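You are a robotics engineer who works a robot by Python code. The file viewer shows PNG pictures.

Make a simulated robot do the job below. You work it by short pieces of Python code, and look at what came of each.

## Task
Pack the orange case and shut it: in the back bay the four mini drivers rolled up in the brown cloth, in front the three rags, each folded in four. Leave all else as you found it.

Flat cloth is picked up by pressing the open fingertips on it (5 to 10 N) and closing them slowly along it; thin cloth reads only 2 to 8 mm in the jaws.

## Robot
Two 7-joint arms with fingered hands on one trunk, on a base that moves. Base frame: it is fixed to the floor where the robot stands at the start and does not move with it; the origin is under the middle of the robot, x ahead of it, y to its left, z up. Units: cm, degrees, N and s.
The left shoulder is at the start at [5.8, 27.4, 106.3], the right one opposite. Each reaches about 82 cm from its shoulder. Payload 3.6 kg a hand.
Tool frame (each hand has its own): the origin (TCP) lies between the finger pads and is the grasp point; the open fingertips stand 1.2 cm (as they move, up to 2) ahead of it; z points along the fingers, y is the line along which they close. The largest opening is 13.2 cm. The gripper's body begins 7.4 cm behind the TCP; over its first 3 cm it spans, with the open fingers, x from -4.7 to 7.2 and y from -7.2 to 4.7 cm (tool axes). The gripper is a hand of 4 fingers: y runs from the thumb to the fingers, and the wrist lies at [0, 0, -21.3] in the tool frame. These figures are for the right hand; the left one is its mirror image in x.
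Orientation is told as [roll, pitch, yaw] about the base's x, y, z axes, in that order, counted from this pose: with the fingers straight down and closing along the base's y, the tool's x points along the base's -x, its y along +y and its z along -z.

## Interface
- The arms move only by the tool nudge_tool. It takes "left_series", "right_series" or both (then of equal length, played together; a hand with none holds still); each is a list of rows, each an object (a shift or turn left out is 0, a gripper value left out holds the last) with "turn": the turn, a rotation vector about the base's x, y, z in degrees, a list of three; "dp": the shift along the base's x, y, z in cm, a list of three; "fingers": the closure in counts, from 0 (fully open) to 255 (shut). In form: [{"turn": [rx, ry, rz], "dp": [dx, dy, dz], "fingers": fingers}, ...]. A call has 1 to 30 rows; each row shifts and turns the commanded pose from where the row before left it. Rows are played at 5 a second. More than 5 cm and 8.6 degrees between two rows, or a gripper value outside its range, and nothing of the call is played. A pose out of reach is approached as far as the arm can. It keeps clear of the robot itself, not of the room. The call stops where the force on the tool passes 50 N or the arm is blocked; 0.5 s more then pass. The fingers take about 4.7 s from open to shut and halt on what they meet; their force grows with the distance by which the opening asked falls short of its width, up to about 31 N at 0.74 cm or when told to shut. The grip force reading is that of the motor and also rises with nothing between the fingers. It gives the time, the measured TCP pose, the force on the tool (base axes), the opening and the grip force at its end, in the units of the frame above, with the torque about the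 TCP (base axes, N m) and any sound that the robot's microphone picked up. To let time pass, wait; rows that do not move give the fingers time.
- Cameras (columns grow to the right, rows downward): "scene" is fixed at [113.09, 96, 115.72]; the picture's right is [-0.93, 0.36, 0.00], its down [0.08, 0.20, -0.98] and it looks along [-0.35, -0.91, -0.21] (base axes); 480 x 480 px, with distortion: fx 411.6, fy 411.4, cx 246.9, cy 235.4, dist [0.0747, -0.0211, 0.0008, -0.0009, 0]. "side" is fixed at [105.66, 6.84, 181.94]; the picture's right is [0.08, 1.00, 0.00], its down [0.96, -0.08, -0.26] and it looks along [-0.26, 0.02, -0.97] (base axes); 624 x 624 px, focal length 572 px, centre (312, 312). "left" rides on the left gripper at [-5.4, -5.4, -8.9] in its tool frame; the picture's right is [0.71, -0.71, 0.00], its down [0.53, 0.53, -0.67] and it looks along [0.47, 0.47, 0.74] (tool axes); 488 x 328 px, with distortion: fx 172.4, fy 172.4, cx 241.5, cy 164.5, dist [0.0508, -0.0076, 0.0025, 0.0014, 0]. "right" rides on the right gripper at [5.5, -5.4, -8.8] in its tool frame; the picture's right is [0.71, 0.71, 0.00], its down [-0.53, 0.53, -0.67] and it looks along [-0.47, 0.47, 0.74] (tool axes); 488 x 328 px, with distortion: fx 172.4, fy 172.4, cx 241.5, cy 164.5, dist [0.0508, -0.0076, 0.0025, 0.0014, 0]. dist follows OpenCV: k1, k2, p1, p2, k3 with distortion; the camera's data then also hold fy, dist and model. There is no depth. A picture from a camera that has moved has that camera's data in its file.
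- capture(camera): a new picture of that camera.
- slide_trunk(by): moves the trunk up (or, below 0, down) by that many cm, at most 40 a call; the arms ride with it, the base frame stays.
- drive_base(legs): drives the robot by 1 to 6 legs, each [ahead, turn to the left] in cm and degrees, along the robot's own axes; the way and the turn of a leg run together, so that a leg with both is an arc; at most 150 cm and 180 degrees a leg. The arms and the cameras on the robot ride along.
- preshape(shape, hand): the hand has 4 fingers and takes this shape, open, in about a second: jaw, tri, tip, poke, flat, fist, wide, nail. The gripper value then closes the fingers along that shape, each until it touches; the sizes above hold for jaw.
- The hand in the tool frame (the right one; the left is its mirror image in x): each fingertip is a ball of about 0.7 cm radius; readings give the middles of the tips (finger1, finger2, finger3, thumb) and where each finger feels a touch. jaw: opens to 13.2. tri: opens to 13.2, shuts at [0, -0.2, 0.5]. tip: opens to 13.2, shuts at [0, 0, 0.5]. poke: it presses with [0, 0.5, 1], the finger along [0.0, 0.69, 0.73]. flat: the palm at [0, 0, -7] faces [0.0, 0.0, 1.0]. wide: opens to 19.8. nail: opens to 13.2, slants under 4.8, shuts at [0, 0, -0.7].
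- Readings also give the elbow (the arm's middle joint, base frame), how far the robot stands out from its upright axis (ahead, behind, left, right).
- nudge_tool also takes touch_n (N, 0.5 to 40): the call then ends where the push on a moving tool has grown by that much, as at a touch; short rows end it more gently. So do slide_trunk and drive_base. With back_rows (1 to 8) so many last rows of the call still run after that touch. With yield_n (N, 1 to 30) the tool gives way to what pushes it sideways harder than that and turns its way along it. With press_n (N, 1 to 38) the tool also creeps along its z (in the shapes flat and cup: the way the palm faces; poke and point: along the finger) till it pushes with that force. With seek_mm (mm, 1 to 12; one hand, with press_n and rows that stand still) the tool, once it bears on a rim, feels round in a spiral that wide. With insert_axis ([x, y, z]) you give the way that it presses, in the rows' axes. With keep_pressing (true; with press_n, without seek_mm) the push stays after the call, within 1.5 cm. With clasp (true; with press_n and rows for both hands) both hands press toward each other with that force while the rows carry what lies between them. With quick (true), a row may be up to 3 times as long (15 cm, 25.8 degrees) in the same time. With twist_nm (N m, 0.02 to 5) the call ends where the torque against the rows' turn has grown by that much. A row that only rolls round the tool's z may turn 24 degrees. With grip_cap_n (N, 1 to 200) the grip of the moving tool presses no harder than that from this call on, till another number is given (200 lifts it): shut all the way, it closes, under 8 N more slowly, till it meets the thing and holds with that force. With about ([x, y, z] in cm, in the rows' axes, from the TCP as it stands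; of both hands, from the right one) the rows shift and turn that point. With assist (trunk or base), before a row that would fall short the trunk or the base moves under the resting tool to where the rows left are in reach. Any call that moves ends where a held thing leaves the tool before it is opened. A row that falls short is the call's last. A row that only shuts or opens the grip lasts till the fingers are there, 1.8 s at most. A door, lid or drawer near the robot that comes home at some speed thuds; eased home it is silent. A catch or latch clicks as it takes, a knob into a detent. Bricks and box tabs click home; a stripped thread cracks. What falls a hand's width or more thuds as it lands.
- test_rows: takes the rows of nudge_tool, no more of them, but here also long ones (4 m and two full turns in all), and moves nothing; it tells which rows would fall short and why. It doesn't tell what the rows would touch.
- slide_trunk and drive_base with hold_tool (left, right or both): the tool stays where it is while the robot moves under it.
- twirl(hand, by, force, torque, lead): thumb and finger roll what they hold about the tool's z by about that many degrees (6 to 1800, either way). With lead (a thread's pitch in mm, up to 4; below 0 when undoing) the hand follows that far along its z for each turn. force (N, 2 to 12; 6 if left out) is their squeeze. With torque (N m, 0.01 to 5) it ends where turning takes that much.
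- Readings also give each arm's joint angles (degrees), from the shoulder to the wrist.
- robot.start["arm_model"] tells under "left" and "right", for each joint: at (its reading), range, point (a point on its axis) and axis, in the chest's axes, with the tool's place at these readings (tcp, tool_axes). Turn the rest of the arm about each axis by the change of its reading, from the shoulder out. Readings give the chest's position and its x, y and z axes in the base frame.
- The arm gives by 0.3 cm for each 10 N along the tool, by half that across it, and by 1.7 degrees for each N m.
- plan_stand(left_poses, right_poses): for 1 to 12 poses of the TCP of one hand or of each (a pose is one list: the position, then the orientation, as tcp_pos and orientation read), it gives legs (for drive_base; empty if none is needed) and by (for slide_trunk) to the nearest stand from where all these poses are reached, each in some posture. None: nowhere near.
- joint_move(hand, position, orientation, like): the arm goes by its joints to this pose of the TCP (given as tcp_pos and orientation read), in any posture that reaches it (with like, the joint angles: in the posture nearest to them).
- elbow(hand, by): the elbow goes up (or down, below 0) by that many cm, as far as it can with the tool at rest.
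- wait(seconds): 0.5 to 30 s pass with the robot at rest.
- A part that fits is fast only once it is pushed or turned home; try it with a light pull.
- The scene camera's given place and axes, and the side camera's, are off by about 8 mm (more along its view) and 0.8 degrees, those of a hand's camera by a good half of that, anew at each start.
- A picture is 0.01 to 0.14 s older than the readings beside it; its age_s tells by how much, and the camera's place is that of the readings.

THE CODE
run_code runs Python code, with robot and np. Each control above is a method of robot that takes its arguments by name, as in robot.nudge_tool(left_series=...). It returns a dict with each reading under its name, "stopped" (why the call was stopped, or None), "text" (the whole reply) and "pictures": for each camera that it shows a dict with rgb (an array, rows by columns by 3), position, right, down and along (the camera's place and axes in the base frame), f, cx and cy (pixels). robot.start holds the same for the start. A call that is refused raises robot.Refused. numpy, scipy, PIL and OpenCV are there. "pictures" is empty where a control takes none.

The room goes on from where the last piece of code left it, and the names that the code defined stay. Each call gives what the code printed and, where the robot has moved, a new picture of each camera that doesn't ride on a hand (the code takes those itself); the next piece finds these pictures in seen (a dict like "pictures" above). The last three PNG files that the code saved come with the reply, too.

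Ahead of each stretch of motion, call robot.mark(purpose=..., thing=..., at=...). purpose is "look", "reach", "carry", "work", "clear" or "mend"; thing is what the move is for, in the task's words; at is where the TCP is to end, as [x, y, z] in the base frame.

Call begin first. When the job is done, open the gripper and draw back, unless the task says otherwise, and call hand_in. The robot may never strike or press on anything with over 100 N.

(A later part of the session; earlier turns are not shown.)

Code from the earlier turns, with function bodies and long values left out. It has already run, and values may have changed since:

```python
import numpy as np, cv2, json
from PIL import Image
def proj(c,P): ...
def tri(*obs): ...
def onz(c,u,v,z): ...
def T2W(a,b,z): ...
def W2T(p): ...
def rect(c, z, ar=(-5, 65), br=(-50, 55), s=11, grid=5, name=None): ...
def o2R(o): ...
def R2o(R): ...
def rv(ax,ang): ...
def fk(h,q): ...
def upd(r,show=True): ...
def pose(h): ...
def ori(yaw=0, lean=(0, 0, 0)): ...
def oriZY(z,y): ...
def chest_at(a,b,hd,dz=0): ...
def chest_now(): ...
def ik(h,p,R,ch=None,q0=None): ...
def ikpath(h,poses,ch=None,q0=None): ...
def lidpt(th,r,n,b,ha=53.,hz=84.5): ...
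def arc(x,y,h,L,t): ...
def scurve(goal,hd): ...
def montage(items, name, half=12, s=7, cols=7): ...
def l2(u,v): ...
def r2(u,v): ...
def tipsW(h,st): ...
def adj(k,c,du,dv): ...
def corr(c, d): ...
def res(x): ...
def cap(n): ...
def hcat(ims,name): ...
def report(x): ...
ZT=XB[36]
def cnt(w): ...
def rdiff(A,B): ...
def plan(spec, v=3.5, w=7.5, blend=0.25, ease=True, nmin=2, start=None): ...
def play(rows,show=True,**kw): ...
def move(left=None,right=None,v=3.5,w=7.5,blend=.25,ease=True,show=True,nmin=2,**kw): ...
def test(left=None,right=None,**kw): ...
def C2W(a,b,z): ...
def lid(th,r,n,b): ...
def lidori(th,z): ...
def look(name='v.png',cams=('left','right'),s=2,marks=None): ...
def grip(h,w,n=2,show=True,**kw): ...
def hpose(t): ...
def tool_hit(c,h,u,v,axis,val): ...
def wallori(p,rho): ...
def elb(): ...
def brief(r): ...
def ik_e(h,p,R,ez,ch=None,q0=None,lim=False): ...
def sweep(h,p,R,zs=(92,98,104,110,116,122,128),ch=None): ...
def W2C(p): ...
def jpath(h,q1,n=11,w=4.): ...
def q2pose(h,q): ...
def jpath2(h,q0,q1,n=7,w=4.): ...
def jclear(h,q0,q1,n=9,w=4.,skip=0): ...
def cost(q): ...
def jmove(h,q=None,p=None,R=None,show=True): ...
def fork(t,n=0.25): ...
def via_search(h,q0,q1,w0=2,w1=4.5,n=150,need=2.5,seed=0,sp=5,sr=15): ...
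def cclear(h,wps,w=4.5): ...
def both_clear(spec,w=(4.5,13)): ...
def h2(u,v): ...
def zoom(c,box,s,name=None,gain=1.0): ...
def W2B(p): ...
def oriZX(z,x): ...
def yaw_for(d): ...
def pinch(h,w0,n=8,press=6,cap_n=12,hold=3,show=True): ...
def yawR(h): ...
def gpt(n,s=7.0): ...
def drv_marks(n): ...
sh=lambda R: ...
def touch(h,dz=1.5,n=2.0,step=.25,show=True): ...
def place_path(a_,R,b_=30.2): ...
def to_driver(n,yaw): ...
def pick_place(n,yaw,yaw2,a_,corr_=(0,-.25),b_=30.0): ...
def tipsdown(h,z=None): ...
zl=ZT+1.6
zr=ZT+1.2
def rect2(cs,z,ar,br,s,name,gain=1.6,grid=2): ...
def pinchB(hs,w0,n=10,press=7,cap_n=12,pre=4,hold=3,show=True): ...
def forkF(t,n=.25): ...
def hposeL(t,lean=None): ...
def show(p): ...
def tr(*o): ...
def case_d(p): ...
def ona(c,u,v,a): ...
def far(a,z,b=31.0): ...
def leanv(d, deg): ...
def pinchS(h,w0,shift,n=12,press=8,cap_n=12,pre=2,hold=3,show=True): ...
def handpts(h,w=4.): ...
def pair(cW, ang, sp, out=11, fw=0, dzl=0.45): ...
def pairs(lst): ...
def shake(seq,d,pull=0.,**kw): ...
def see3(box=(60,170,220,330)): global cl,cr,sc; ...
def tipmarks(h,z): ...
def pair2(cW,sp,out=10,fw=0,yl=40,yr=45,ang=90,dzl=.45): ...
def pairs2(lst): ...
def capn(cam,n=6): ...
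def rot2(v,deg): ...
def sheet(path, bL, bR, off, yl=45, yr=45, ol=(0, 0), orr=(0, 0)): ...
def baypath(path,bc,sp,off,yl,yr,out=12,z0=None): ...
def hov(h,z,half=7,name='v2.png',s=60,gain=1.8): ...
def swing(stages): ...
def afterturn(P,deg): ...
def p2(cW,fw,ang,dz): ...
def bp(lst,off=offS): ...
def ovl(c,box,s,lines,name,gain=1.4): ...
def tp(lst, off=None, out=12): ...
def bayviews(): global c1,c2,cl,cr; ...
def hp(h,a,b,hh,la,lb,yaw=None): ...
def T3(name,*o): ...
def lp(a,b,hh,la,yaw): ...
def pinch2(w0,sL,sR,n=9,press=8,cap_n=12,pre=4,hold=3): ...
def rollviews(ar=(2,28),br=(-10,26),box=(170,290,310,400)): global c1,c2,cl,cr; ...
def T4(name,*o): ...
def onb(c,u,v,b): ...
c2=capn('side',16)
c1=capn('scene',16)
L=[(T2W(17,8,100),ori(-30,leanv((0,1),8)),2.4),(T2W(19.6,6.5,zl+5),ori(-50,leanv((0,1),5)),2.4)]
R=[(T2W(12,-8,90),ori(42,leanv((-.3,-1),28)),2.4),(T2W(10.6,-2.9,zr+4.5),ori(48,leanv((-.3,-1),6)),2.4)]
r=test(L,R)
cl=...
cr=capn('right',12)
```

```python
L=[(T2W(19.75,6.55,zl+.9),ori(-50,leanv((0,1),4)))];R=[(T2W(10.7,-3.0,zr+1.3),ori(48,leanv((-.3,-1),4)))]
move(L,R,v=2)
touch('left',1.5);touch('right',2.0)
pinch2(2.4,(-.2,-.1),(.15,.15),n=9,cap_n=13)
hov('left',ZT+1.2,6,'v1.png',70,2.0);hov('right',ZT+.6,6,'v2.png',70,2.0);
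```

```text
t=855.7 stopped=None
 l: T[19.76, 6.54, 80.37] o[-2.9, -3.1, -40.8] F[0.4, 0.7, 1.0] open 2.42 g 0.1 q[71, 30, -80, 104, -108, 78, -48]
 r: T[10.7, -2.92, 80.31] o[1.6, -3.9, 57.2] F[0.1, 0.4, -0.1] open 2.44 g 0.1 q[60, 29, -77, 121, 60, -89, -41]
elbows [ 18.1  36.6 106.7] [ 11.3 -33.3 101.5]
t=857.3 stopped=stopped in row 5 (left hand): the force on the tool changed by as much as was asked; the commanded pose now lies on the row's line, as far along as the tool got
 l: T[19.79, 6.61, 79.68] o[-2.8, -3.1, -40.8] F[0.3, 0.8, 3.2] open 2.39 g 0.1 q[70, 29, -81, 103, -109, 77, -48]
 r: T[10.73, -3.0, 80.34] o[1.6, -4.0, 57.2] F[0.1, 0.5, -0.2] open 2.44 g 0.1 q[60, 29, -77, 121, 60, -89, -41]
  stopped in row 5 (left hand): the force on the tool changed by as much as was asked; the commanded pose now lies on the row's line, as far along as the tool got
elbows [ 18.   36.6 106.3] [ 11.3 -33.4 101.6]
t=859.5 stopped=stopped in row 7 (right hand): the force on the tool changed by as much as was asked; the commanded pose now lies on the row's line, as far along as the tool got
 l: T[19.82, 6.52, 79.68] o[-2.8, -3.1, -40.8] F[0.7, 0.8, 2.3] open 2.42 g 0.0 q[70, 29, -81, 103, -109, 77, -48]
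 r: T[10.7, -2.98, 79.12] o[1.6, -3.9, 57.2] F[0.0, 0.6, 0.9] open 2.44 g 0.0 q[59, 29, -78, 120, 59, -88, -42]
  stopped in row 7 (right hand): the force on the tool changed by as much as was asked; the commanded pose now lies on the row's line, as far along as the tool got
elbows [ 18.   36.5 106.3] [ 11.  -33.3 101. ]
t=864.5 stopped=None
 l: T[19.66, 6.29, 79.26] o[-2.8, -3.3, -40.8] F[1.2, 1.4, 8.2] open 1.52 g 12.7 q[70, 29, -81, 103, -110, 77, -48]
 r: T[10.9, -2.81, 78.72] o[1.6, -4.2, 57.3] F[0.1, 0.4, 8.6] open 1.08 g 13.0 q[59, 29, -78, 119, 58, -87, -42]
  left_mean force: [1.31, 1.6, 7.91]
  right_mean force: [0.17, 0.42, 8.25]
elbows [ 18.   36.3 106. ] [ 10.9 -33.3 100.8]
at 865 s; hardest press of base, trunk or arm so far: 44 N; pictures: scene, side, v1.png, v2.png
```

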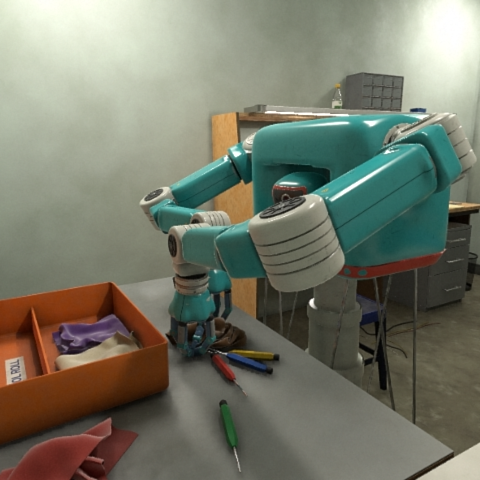

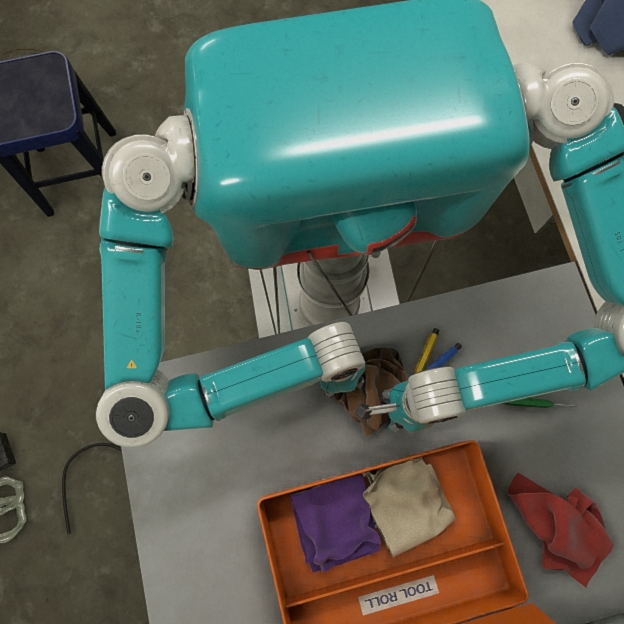

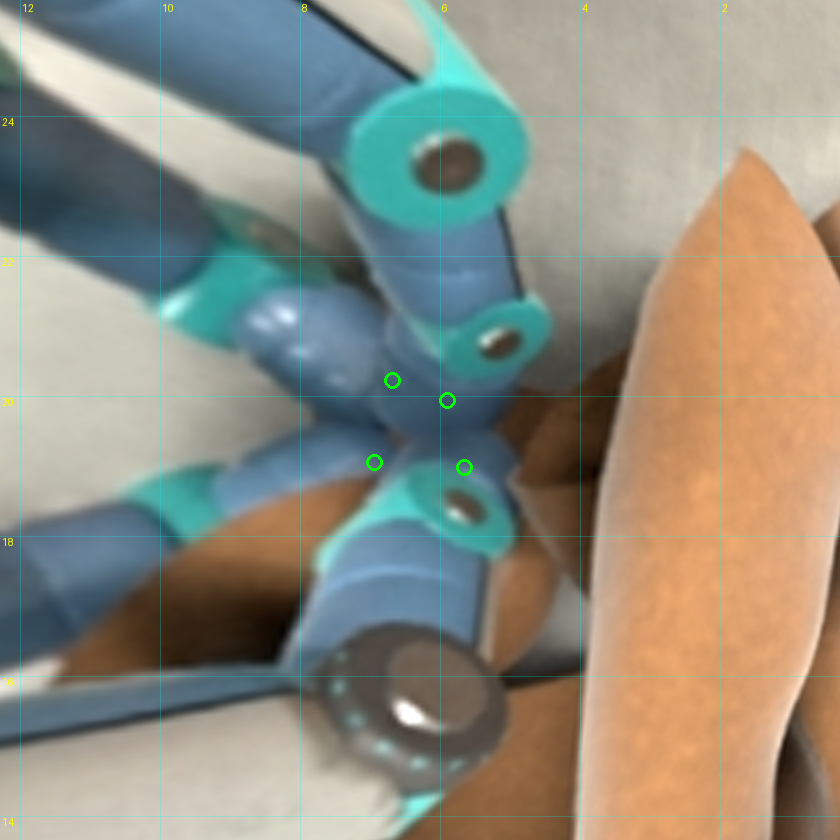

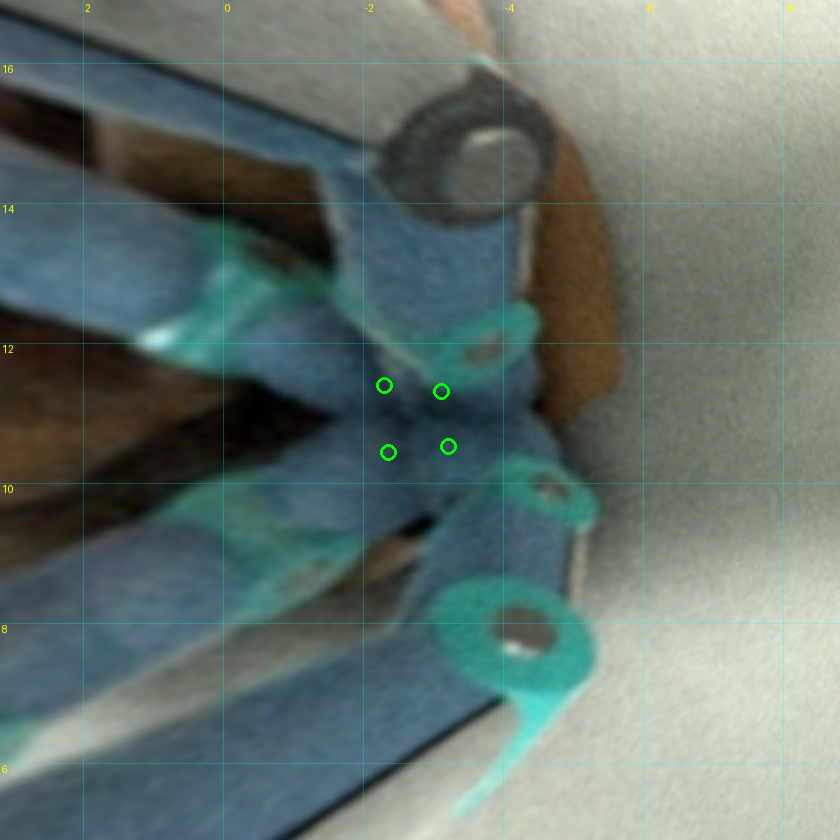

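```python
L=[(T2W(18.5,6.8,zl+4),ori(-42,leanv((0,1),5))),(T2W(13.5,6.5,zl+11),ori(5,leanv((0,1),8))),(T2W(12,4.5,zl+20),ori(38,leanv((0,1),12))),(T2W(12,3.5,zl+31),ori(45,leanv((0,1),14)))]
R=[(T2W(10.7,-4.5,zr+3),ori(48,leanv((-.3,-1),6))),(T2W(11,-10,zr+11),ori(48,leanv((0,-1),8))),(T2W(12,-14.5,zr+20),ori(46,leanv((0,-1),12))),(T2W(12,-17,zr+31),ori(45,leanv((0,-1),14)))]
r=test(L,R,v=2.2,w=6.5);both_clear({'left':L,'right':R},(1.5,1.2))
if 'every row' in r['text']:
    robot.mark(purpose='mend',thing='brown cloth: lift and spread it',at=L[-1][0].round(1).tolist())
    move(L,R,v=2.2,w=6.5)
    c1=capn('scene',8);c2=capn('side',6);cr=capn('right',4);cl=capn('left',4)
    zoom(c1,(130,150,300,380),5,'v1.png',1.9);rect2([c2],ZT+.8,(-2,30),(-24,24),20,'v3.png',2.0)
    A=zoom(cl,(40,0,448,328),2,None,1.9);B=zoom(cr,(40,0,448,328),2,None,1.7);M=Image.new('RGB',(A.width,A.height*2));M.paste(A,(0,0));M.paste(B,(0,A.height));M.save('v2.png')
```

```text
22 rows: every row is in reach
left fingertips at the last pose, as now bent (base frame): [[90.5, 20.2, 110.0], [89.7, 20.2, 110.0], [89.7, 19.1, 110.2], [91.0, 19.3, 110.1]]
right fingertips at the last pose, as now bent (base frame): [[93.2, -0.8, 109.5], [93.1, 0.0, 109.7], [94.0, 0.2, 109.6], [94.0, -0.6, 109.5]]
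min hands, caseL, caseR, tableL, tableR [ 2.5  3.6 12.3  0.9  0.2]
t=866.1 stopped=stopped in row 6 (right hand): the held thing left the tool; the commanded pose is now the measured one
 l: T[16.96, 6.82, 85.31] o[-5.1, -2.1, -18.6] F[0.7, 0.8, 1.0] open 1.5 g 12.4 q[72, 32, -75, 114, -106, 84, -20]
 r: T[10.83, -6.18, 84.12] o[3.4, -5.1, 56.8] F[0.1, 0.5, -0.3] open 0.16 g 0.2 q[61, 37, -72, 128, 66, -89, -42]
  stopped in row 6 (right hand): the held thing left the tool; the commanded pose is now the measured one
elbows [ 18.3  37.8 107.9] [ 10.7 -37.4 104. ]
at 866 s; hardest press of base, trunk or arm so far: 44 N; pictures: scene, side, v1.png, v3.png, v2.png
```

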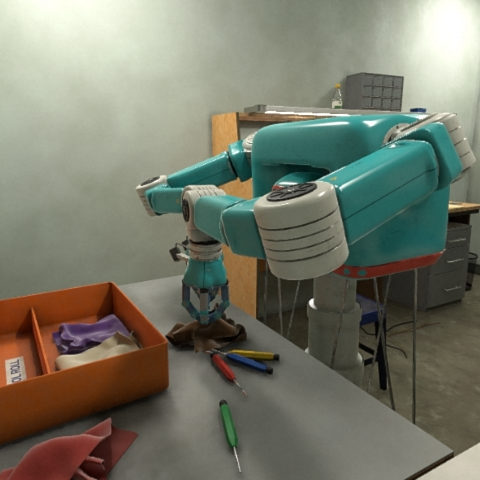

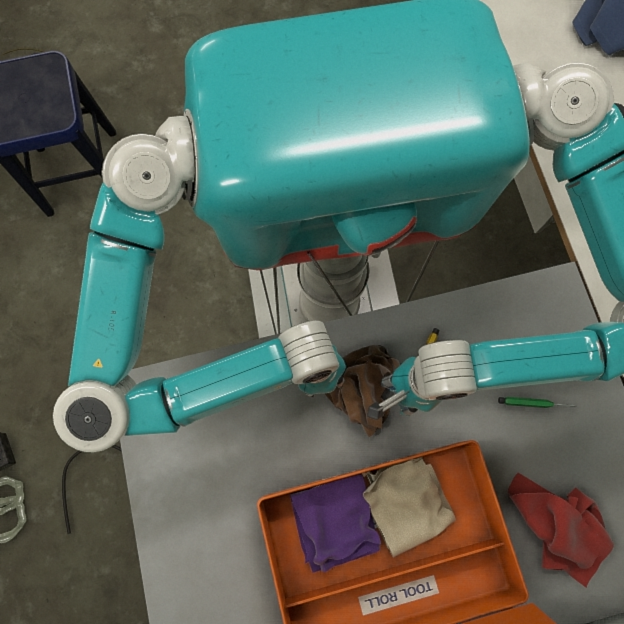

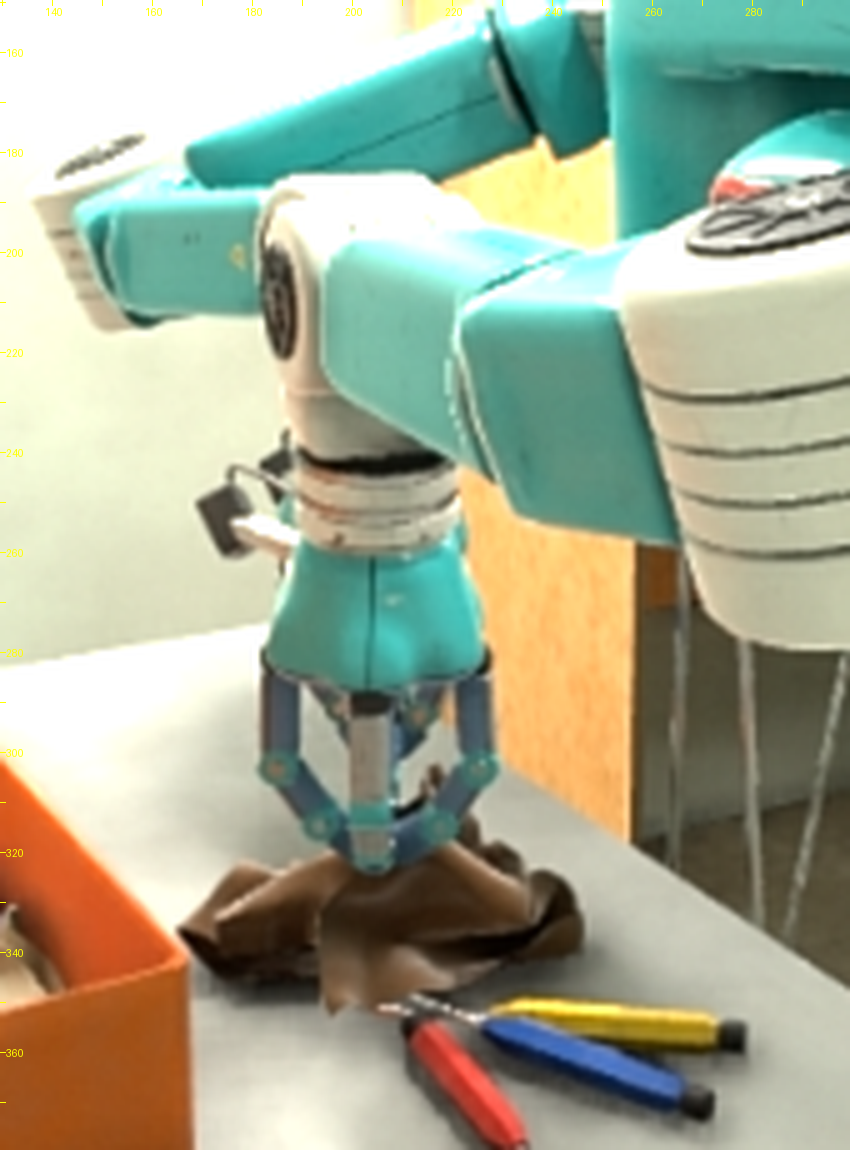

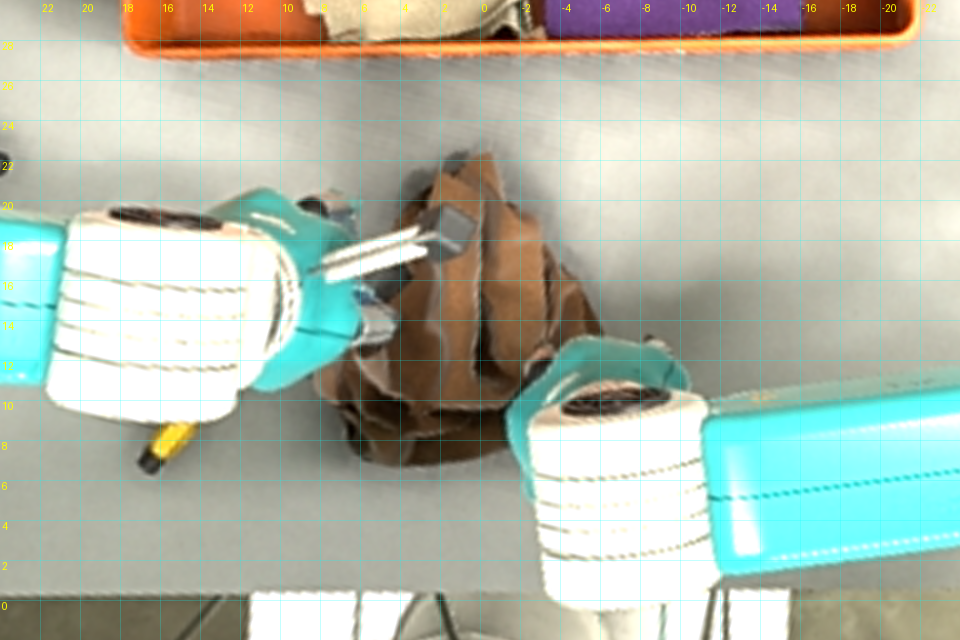

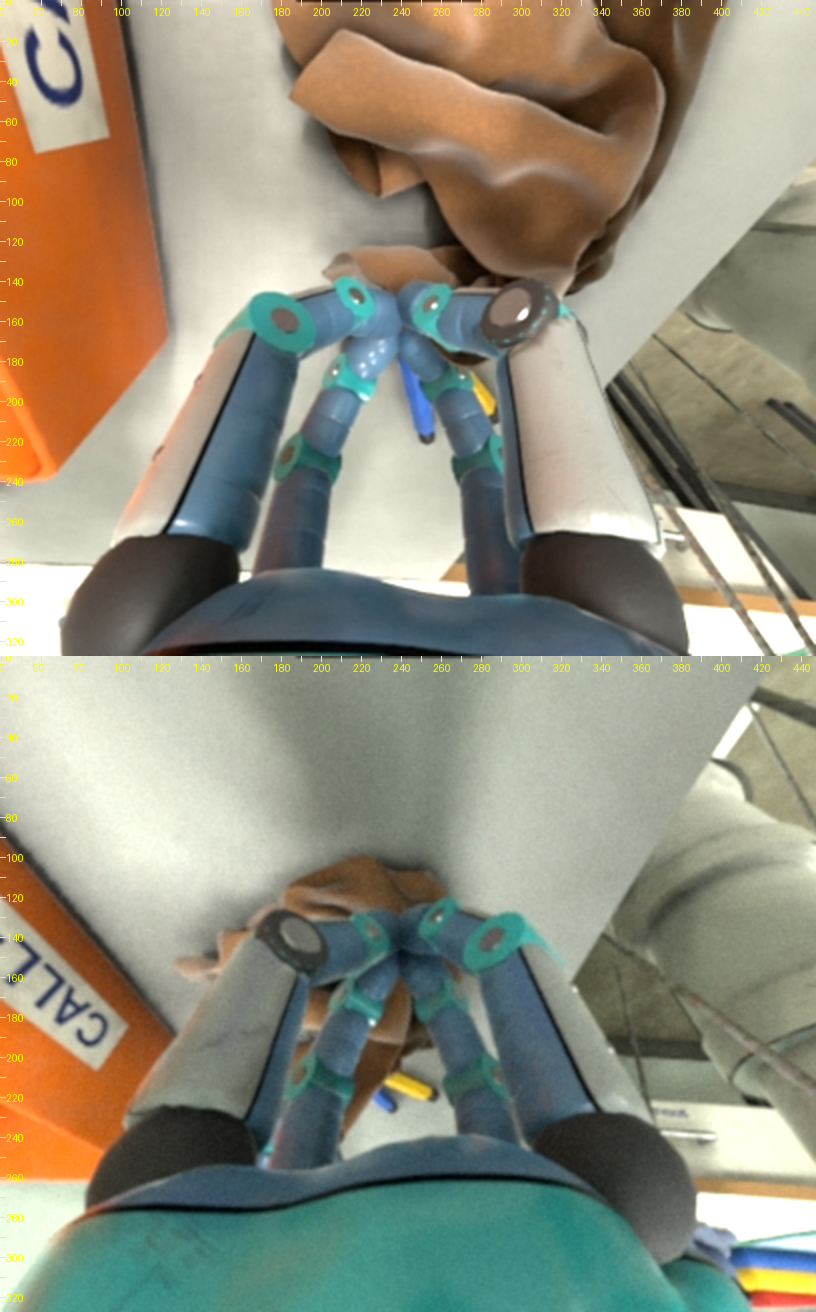

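```python
grip('right',3.4,n=2,show=False)
c1=capn('scene',10);cr=capn('right',8);cl=capn('left',8);c2=capn('side',8)
zoom(c1,(160,290,260,365),10,'v1.png',2.4);zoom(cr,(110,60,330,260),5,'v2.png',2.4);zoom(cl,(160,80,360,240),5,'v3.png',2.0)
```

```text
at 867 s; hardest press of base, trunk or arm so far: 44 N; pictures: scene, side, v1.png, v2.png, v3.png
```

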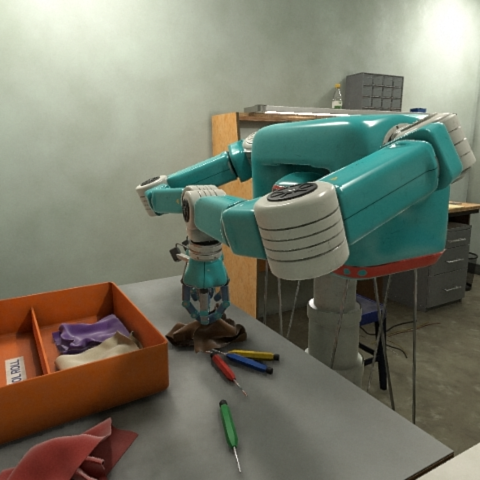

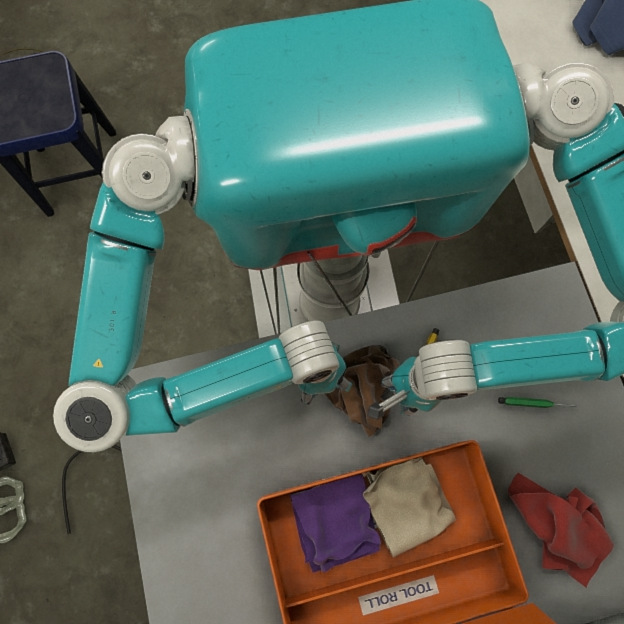

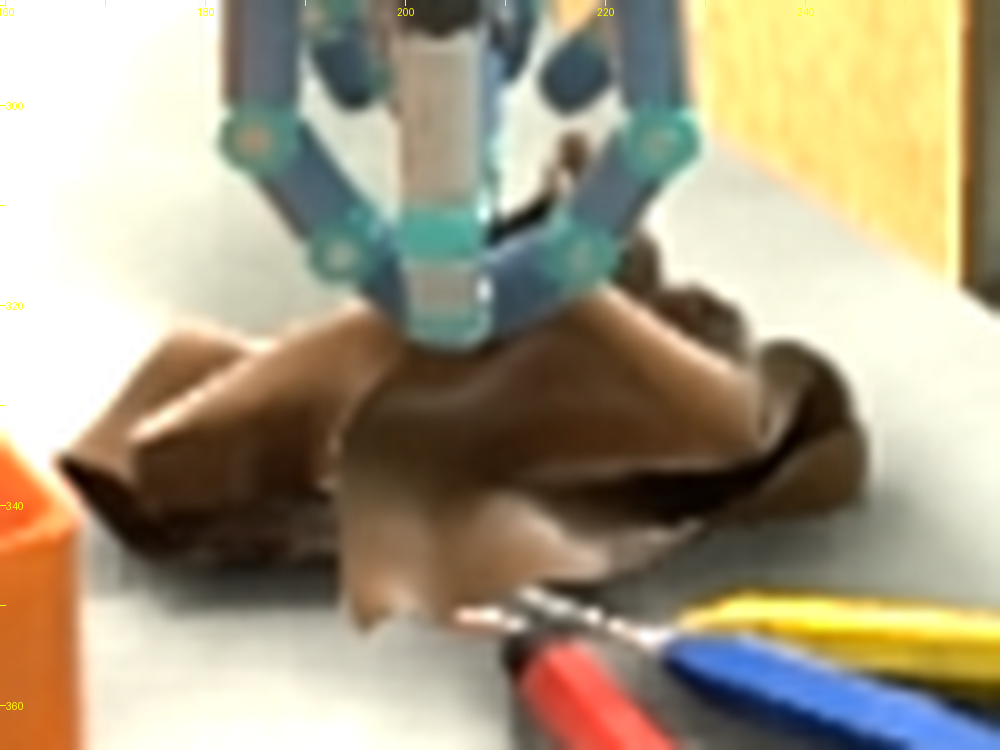

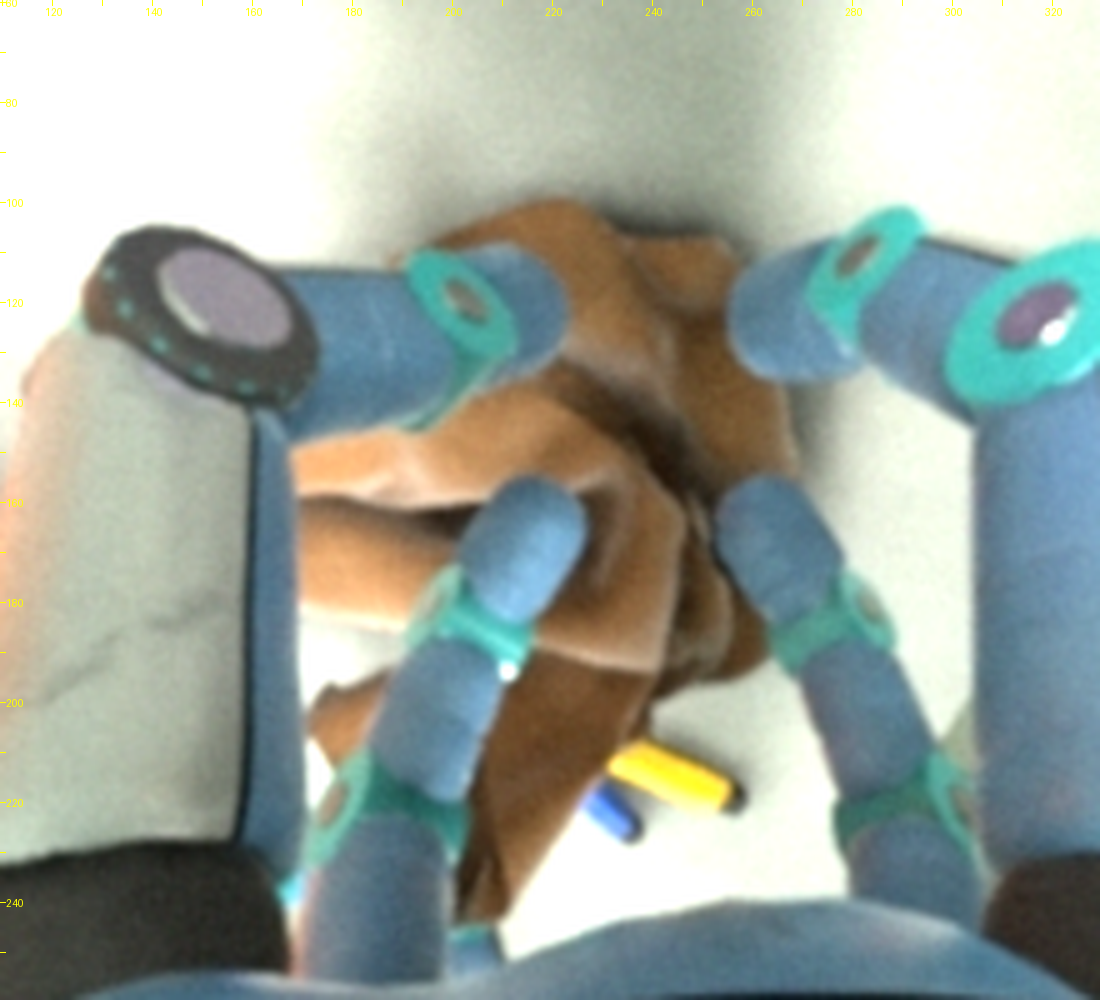

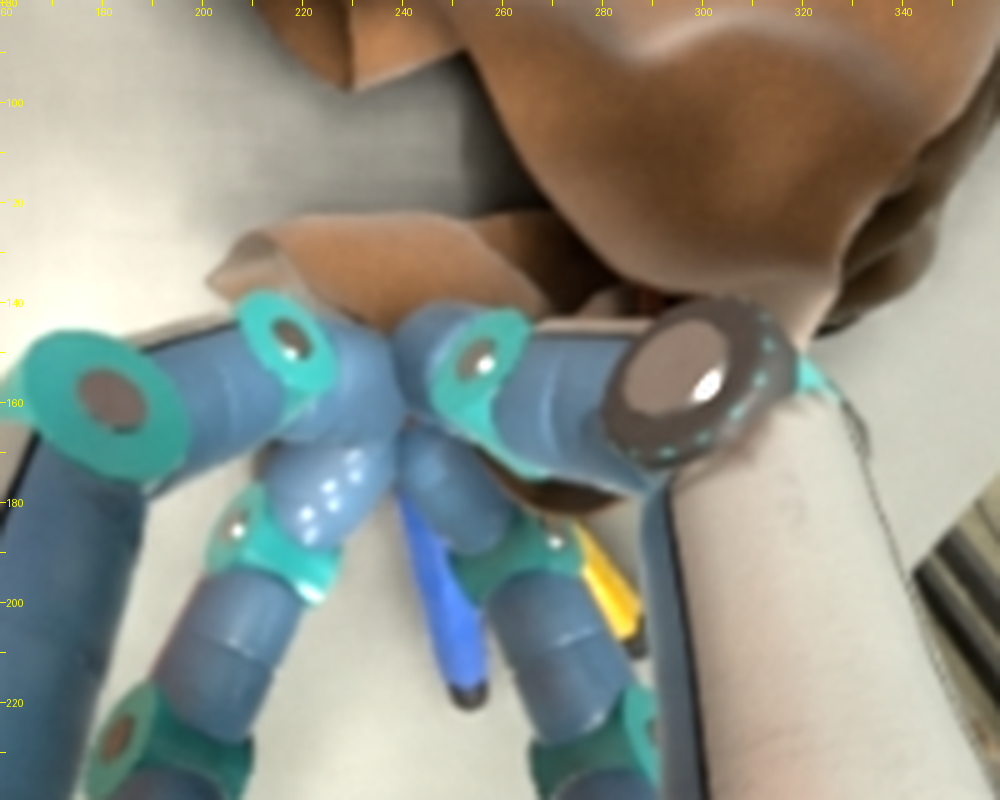

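```python
L=[(T2W(15.5,4.5,zl+16),ori(-18,leanv((0,1),6))),(T2W(15,3.5,zl+33),ori(-18,leanv((0,1),14)))]
R=[(T2W(12,-13,88),ori(42,leanv((-.27,-1),30))),(T2W(14,-16,95),ori(30,leanv((-.27,-1),58)))]
r=test(L,R,v=2.5,w=6.5);both_clear({'left':L,'right':R},(1.5,3.4))
def airviews(box=(130,130,300,380)):
    global c1,c2,cl,cr
    c1=capn('scene',8);c2=capn('side',6);cr=capn('right',5);cl=capn('left',5)
    zoom(c1,box,5,'v1.png',2.0);zoom(c2,(280,290,480,460),5,'v3.png',1.8)
    A=zoom(cl,(40,0,448,328),2.2,None,1.9);B=zoom(cr,(40,0,448,328),2.2,None,1.8);M=Image.new('RGB',(A.width,A.height*2));M.paste(A,(0,0));M.paste(B,(0,A.height));M.save('v2.png')
if 'every row' in r['text']:
    robot.mark(purpose='mend',thing='brown cloth: lift it to find its corners',at=L[-1][0].round(1).tolist())
    move(L,R,v=2.5,w=6.5);airviews()
```

```text
14 rows: every row is in reach
left fingertips at the last pose, as now bent (base frame): [[93.8, 20.2, 112.4], [93.4, 20.9, 112.3], [92.4, 20.4, 112.2], [93.2, 19.4, 112.4]]
right fingertips at the last pose, as now bent (base frame): [[93.7, 0.7, 93.4], [93.8, 2.4, 96.2], [97.2, 2.2, 96.2], [97.0, 0.3, 93.4]]
min hands, caseL, caseR, tableL, tableR [ 5.5  6.7 12.7  6.8  5. ]
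t=870.8 stopped=None
 l: T[15.03, 3.5, 112.5] o[-13.6, -4.3, -8.1] F[0.6, 0.5, 1.0] open 1.5 g 13.7 q[95, 34, -48, 112, -76, 98, -3]
 r: T[13.95, -16.0, 95.1] o[48.4, -36.9, 21.9] F[-0.1, 0.0, -0.3] open 3.38 g 0.0 q[26, 84, -40, 136, 112, -31, -89]
elbows [ 19.3  35.1 122. ] [-10.  -54.6 111.6]
at 872 s; hardest press of base, trunk or arm so far: 44 N; pictures: scene, side, v1.png, v3.png, v2.png
```

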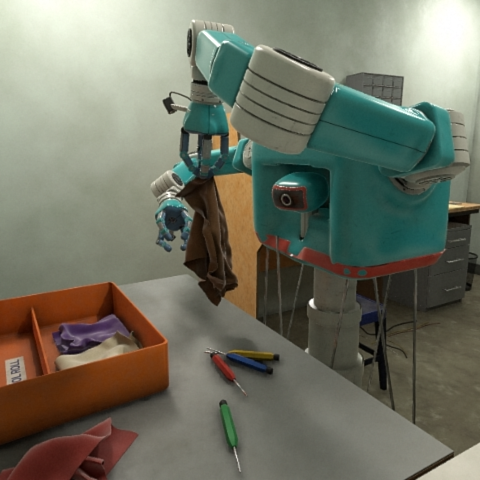

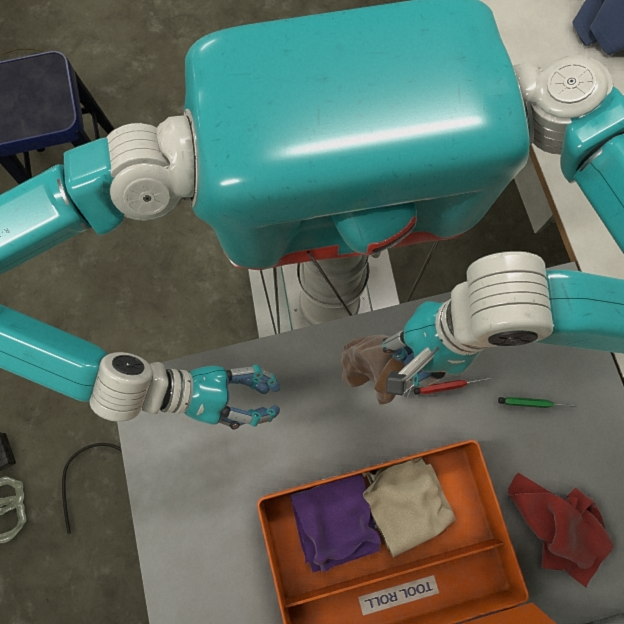

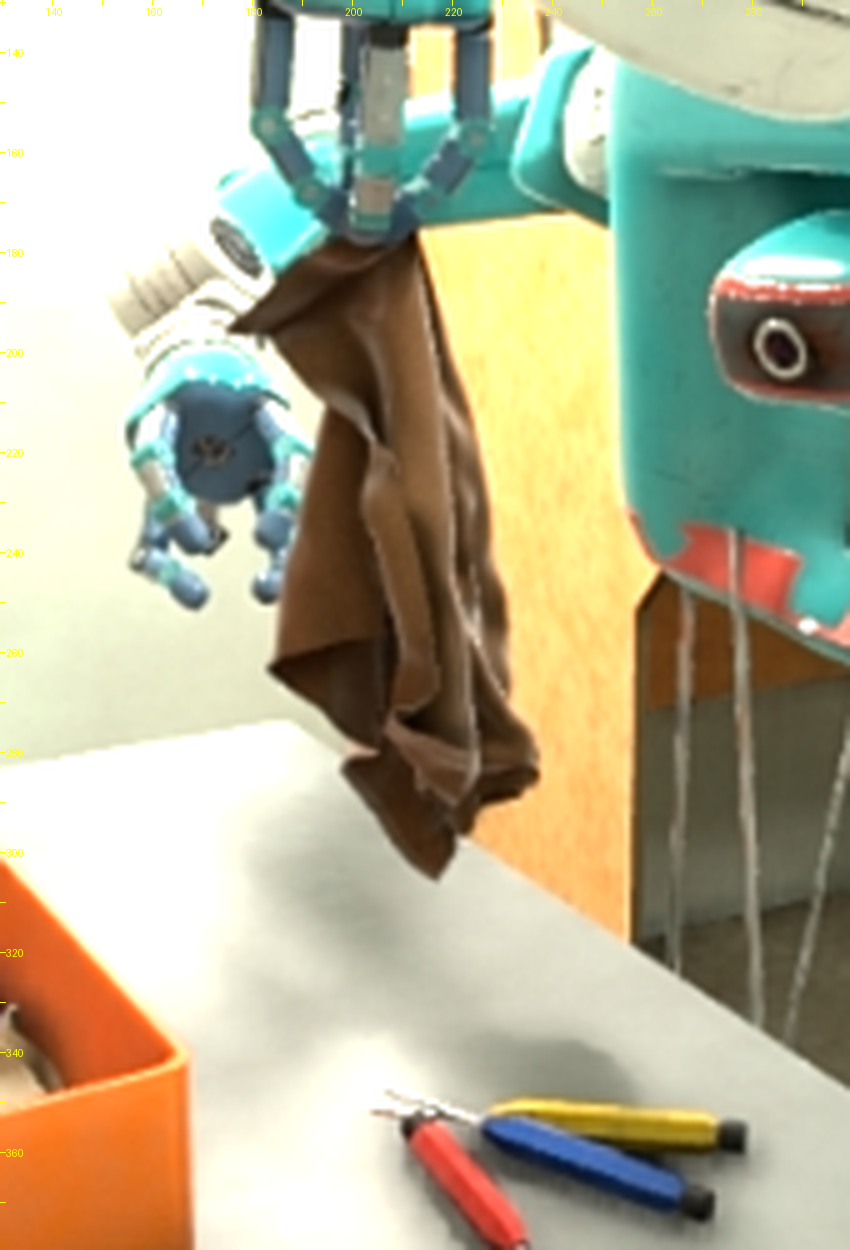

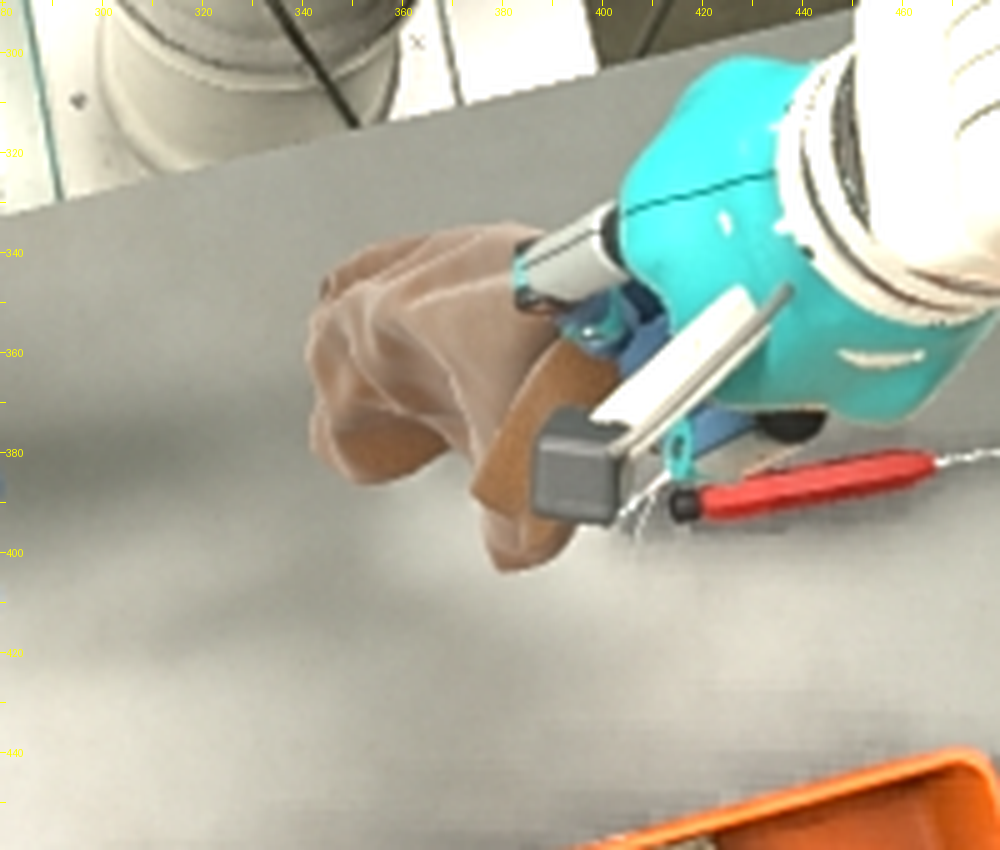

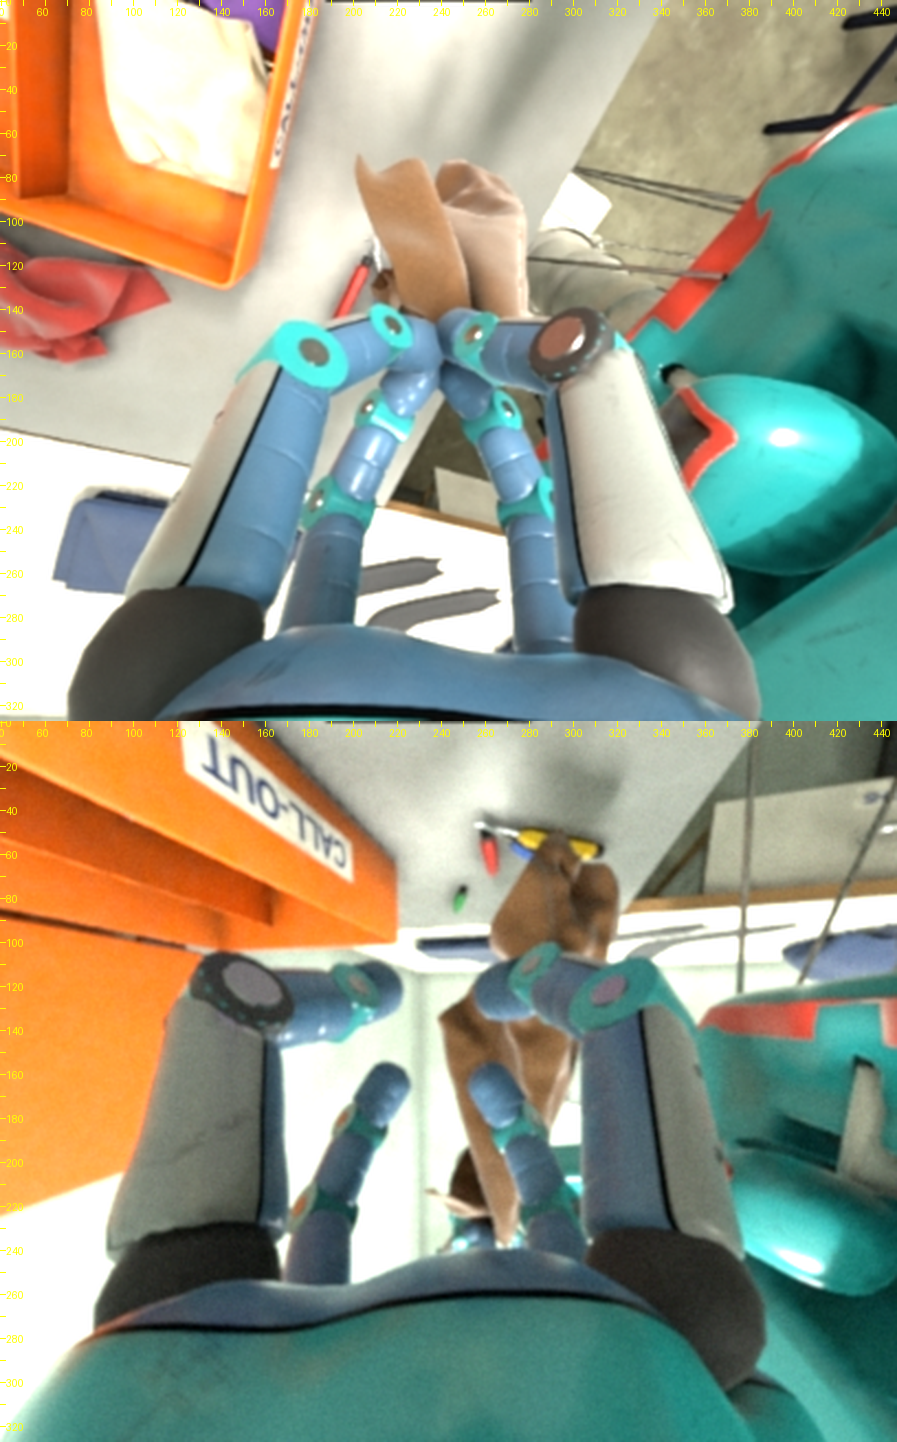

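```python
G=pose('left')[0]
p1=T4('tab',(c1,175.5,195.5),(cl,202,69),(cr,232,213));print(np.linalg.norm(p1-G))
p2=T4('low',(c1,217,305),(cr,294,49));print(np.linalg.norm(p2-G))
p3=T4('side',(c1,183,263),(cr,238,134));print(np.linalg.norm(p3-G))
zoom(c1,(165,165,245,315),8,'v1.png',2.6);zoom(cl,(185,55,300,160),9,'v2.png',1.8);zoom(cr,(210,35,340,250),5,'v3.png',2.2)
```

```text
tab [19.4 -0.3 29.5] [0.28, 0.09, 0.34]
7.710919393287413
low [10.7 -1.1  5.4] [0.3, 0.3]
29.905331597286416
side [18.3 -0.6 16. ] [0.27, 0.27]
19.316544437367575
at 872 s; hardest press of base, trunk or arm so far: 44 N; pictures: v1.png, v2.png, v3.png
```

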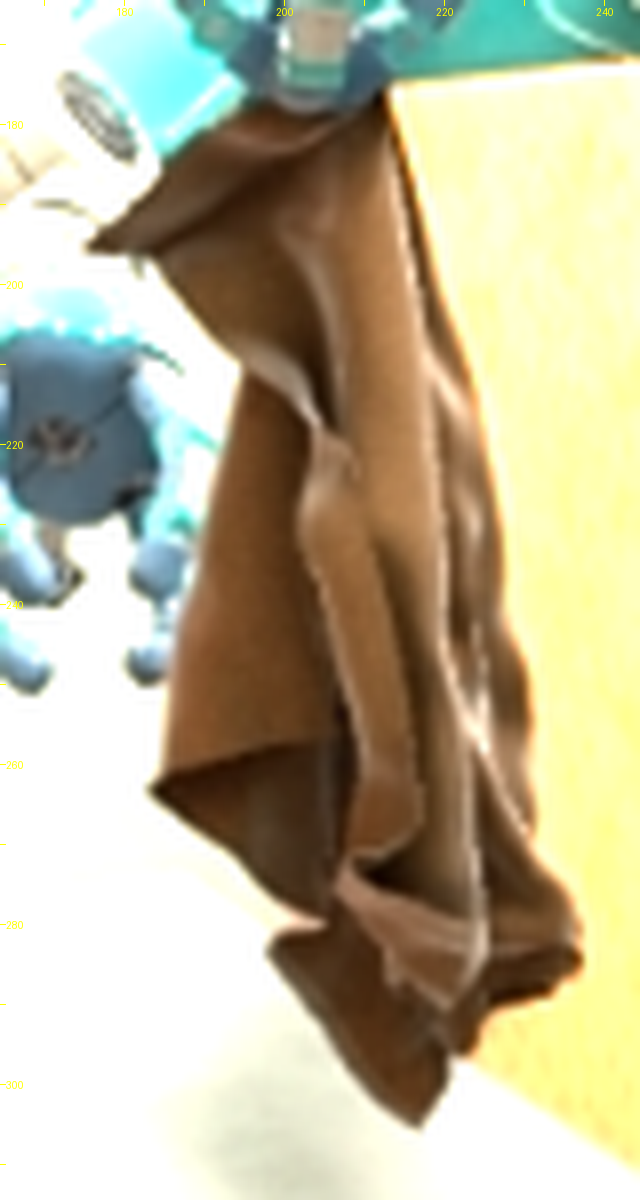

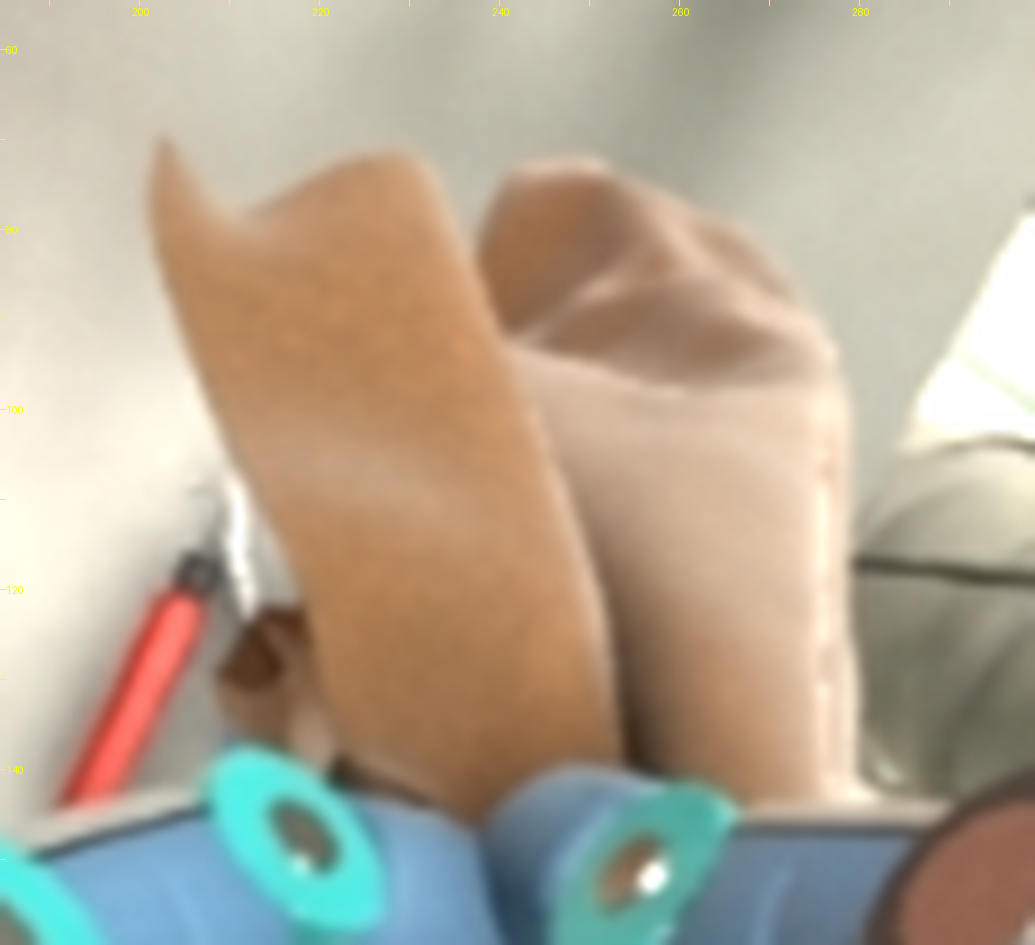

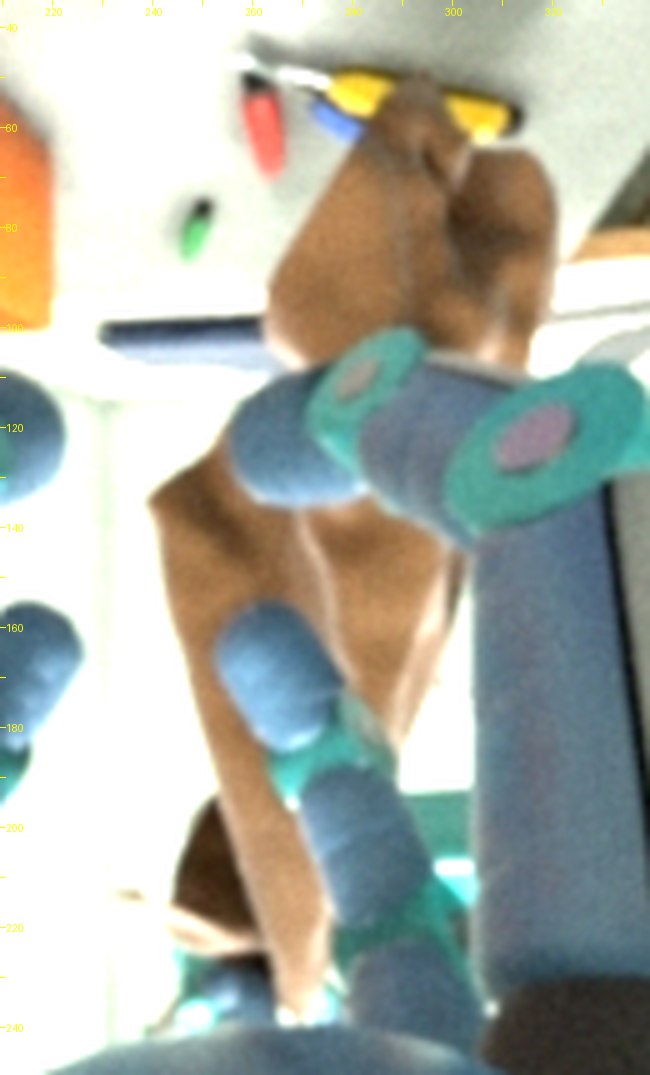

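```python
L=[(T2W(17,3.5,114),ori(-62,leanv((0,1),14)))]
R=[(T2W(16.5,-9.5,110),ori(45,leanv((0,-1),68)),3.4)]
r=test(L,R,v=2.5,w=5);both_clear({'left':L,'right':R},(1.5,3.4))
if 'every row' in r['text']:
    robot.mark(purpose='reach',thing='brown cloth: corner',at=R[-1][0].round(1).tolist())
    move(L,R,v=2.5,w=5);airviews((130,110,300,340))
```

```text
11 rows: every row is in reach
left fingertips at the last pose, as now bent (base frame): [[95.6, 20.2, 114.0], [95.8, 21.0, 113.8], [94.7, 21.3, 113.6], [94.6, 20.1, 113.9]]
right fingertips at the last pose, as now bent (base frame): [[95.3, 7.4, 108.3], [95.0, 8.6, 111.4], [98.3, 9.2, 111.3], [98.5, 7.9, 108.2]]
min hands, caseL, caseR, tableL, tableR [ 9.4 27.2 13.5 33.2 13.9]
t=874.9 stopped=None
 l: T[17.05, 3.49, 114.01] o[-6.7, -12.4, -52.3] F[0.3, 0.7, 1.1] open 1.5 g 12.8 q[96, 34, -47, 106, -76, 100, -52]
 r: T[16.56, -9.48, 109.97] o[60.1, -41.2, 29.7] F[-0.1, -0.2, 0.0] open 3.38 g 0.1 q[48, 70, -32, 126, 130, -49, -88]
elbows [ 19.2  34.7 122.5] [ -0.8 -51.2 110.4]
at 876 s; hardest press of base, trunk or arm so far: 44 N; pictures: scene, side, v1.png, v3.png, v2.png
```

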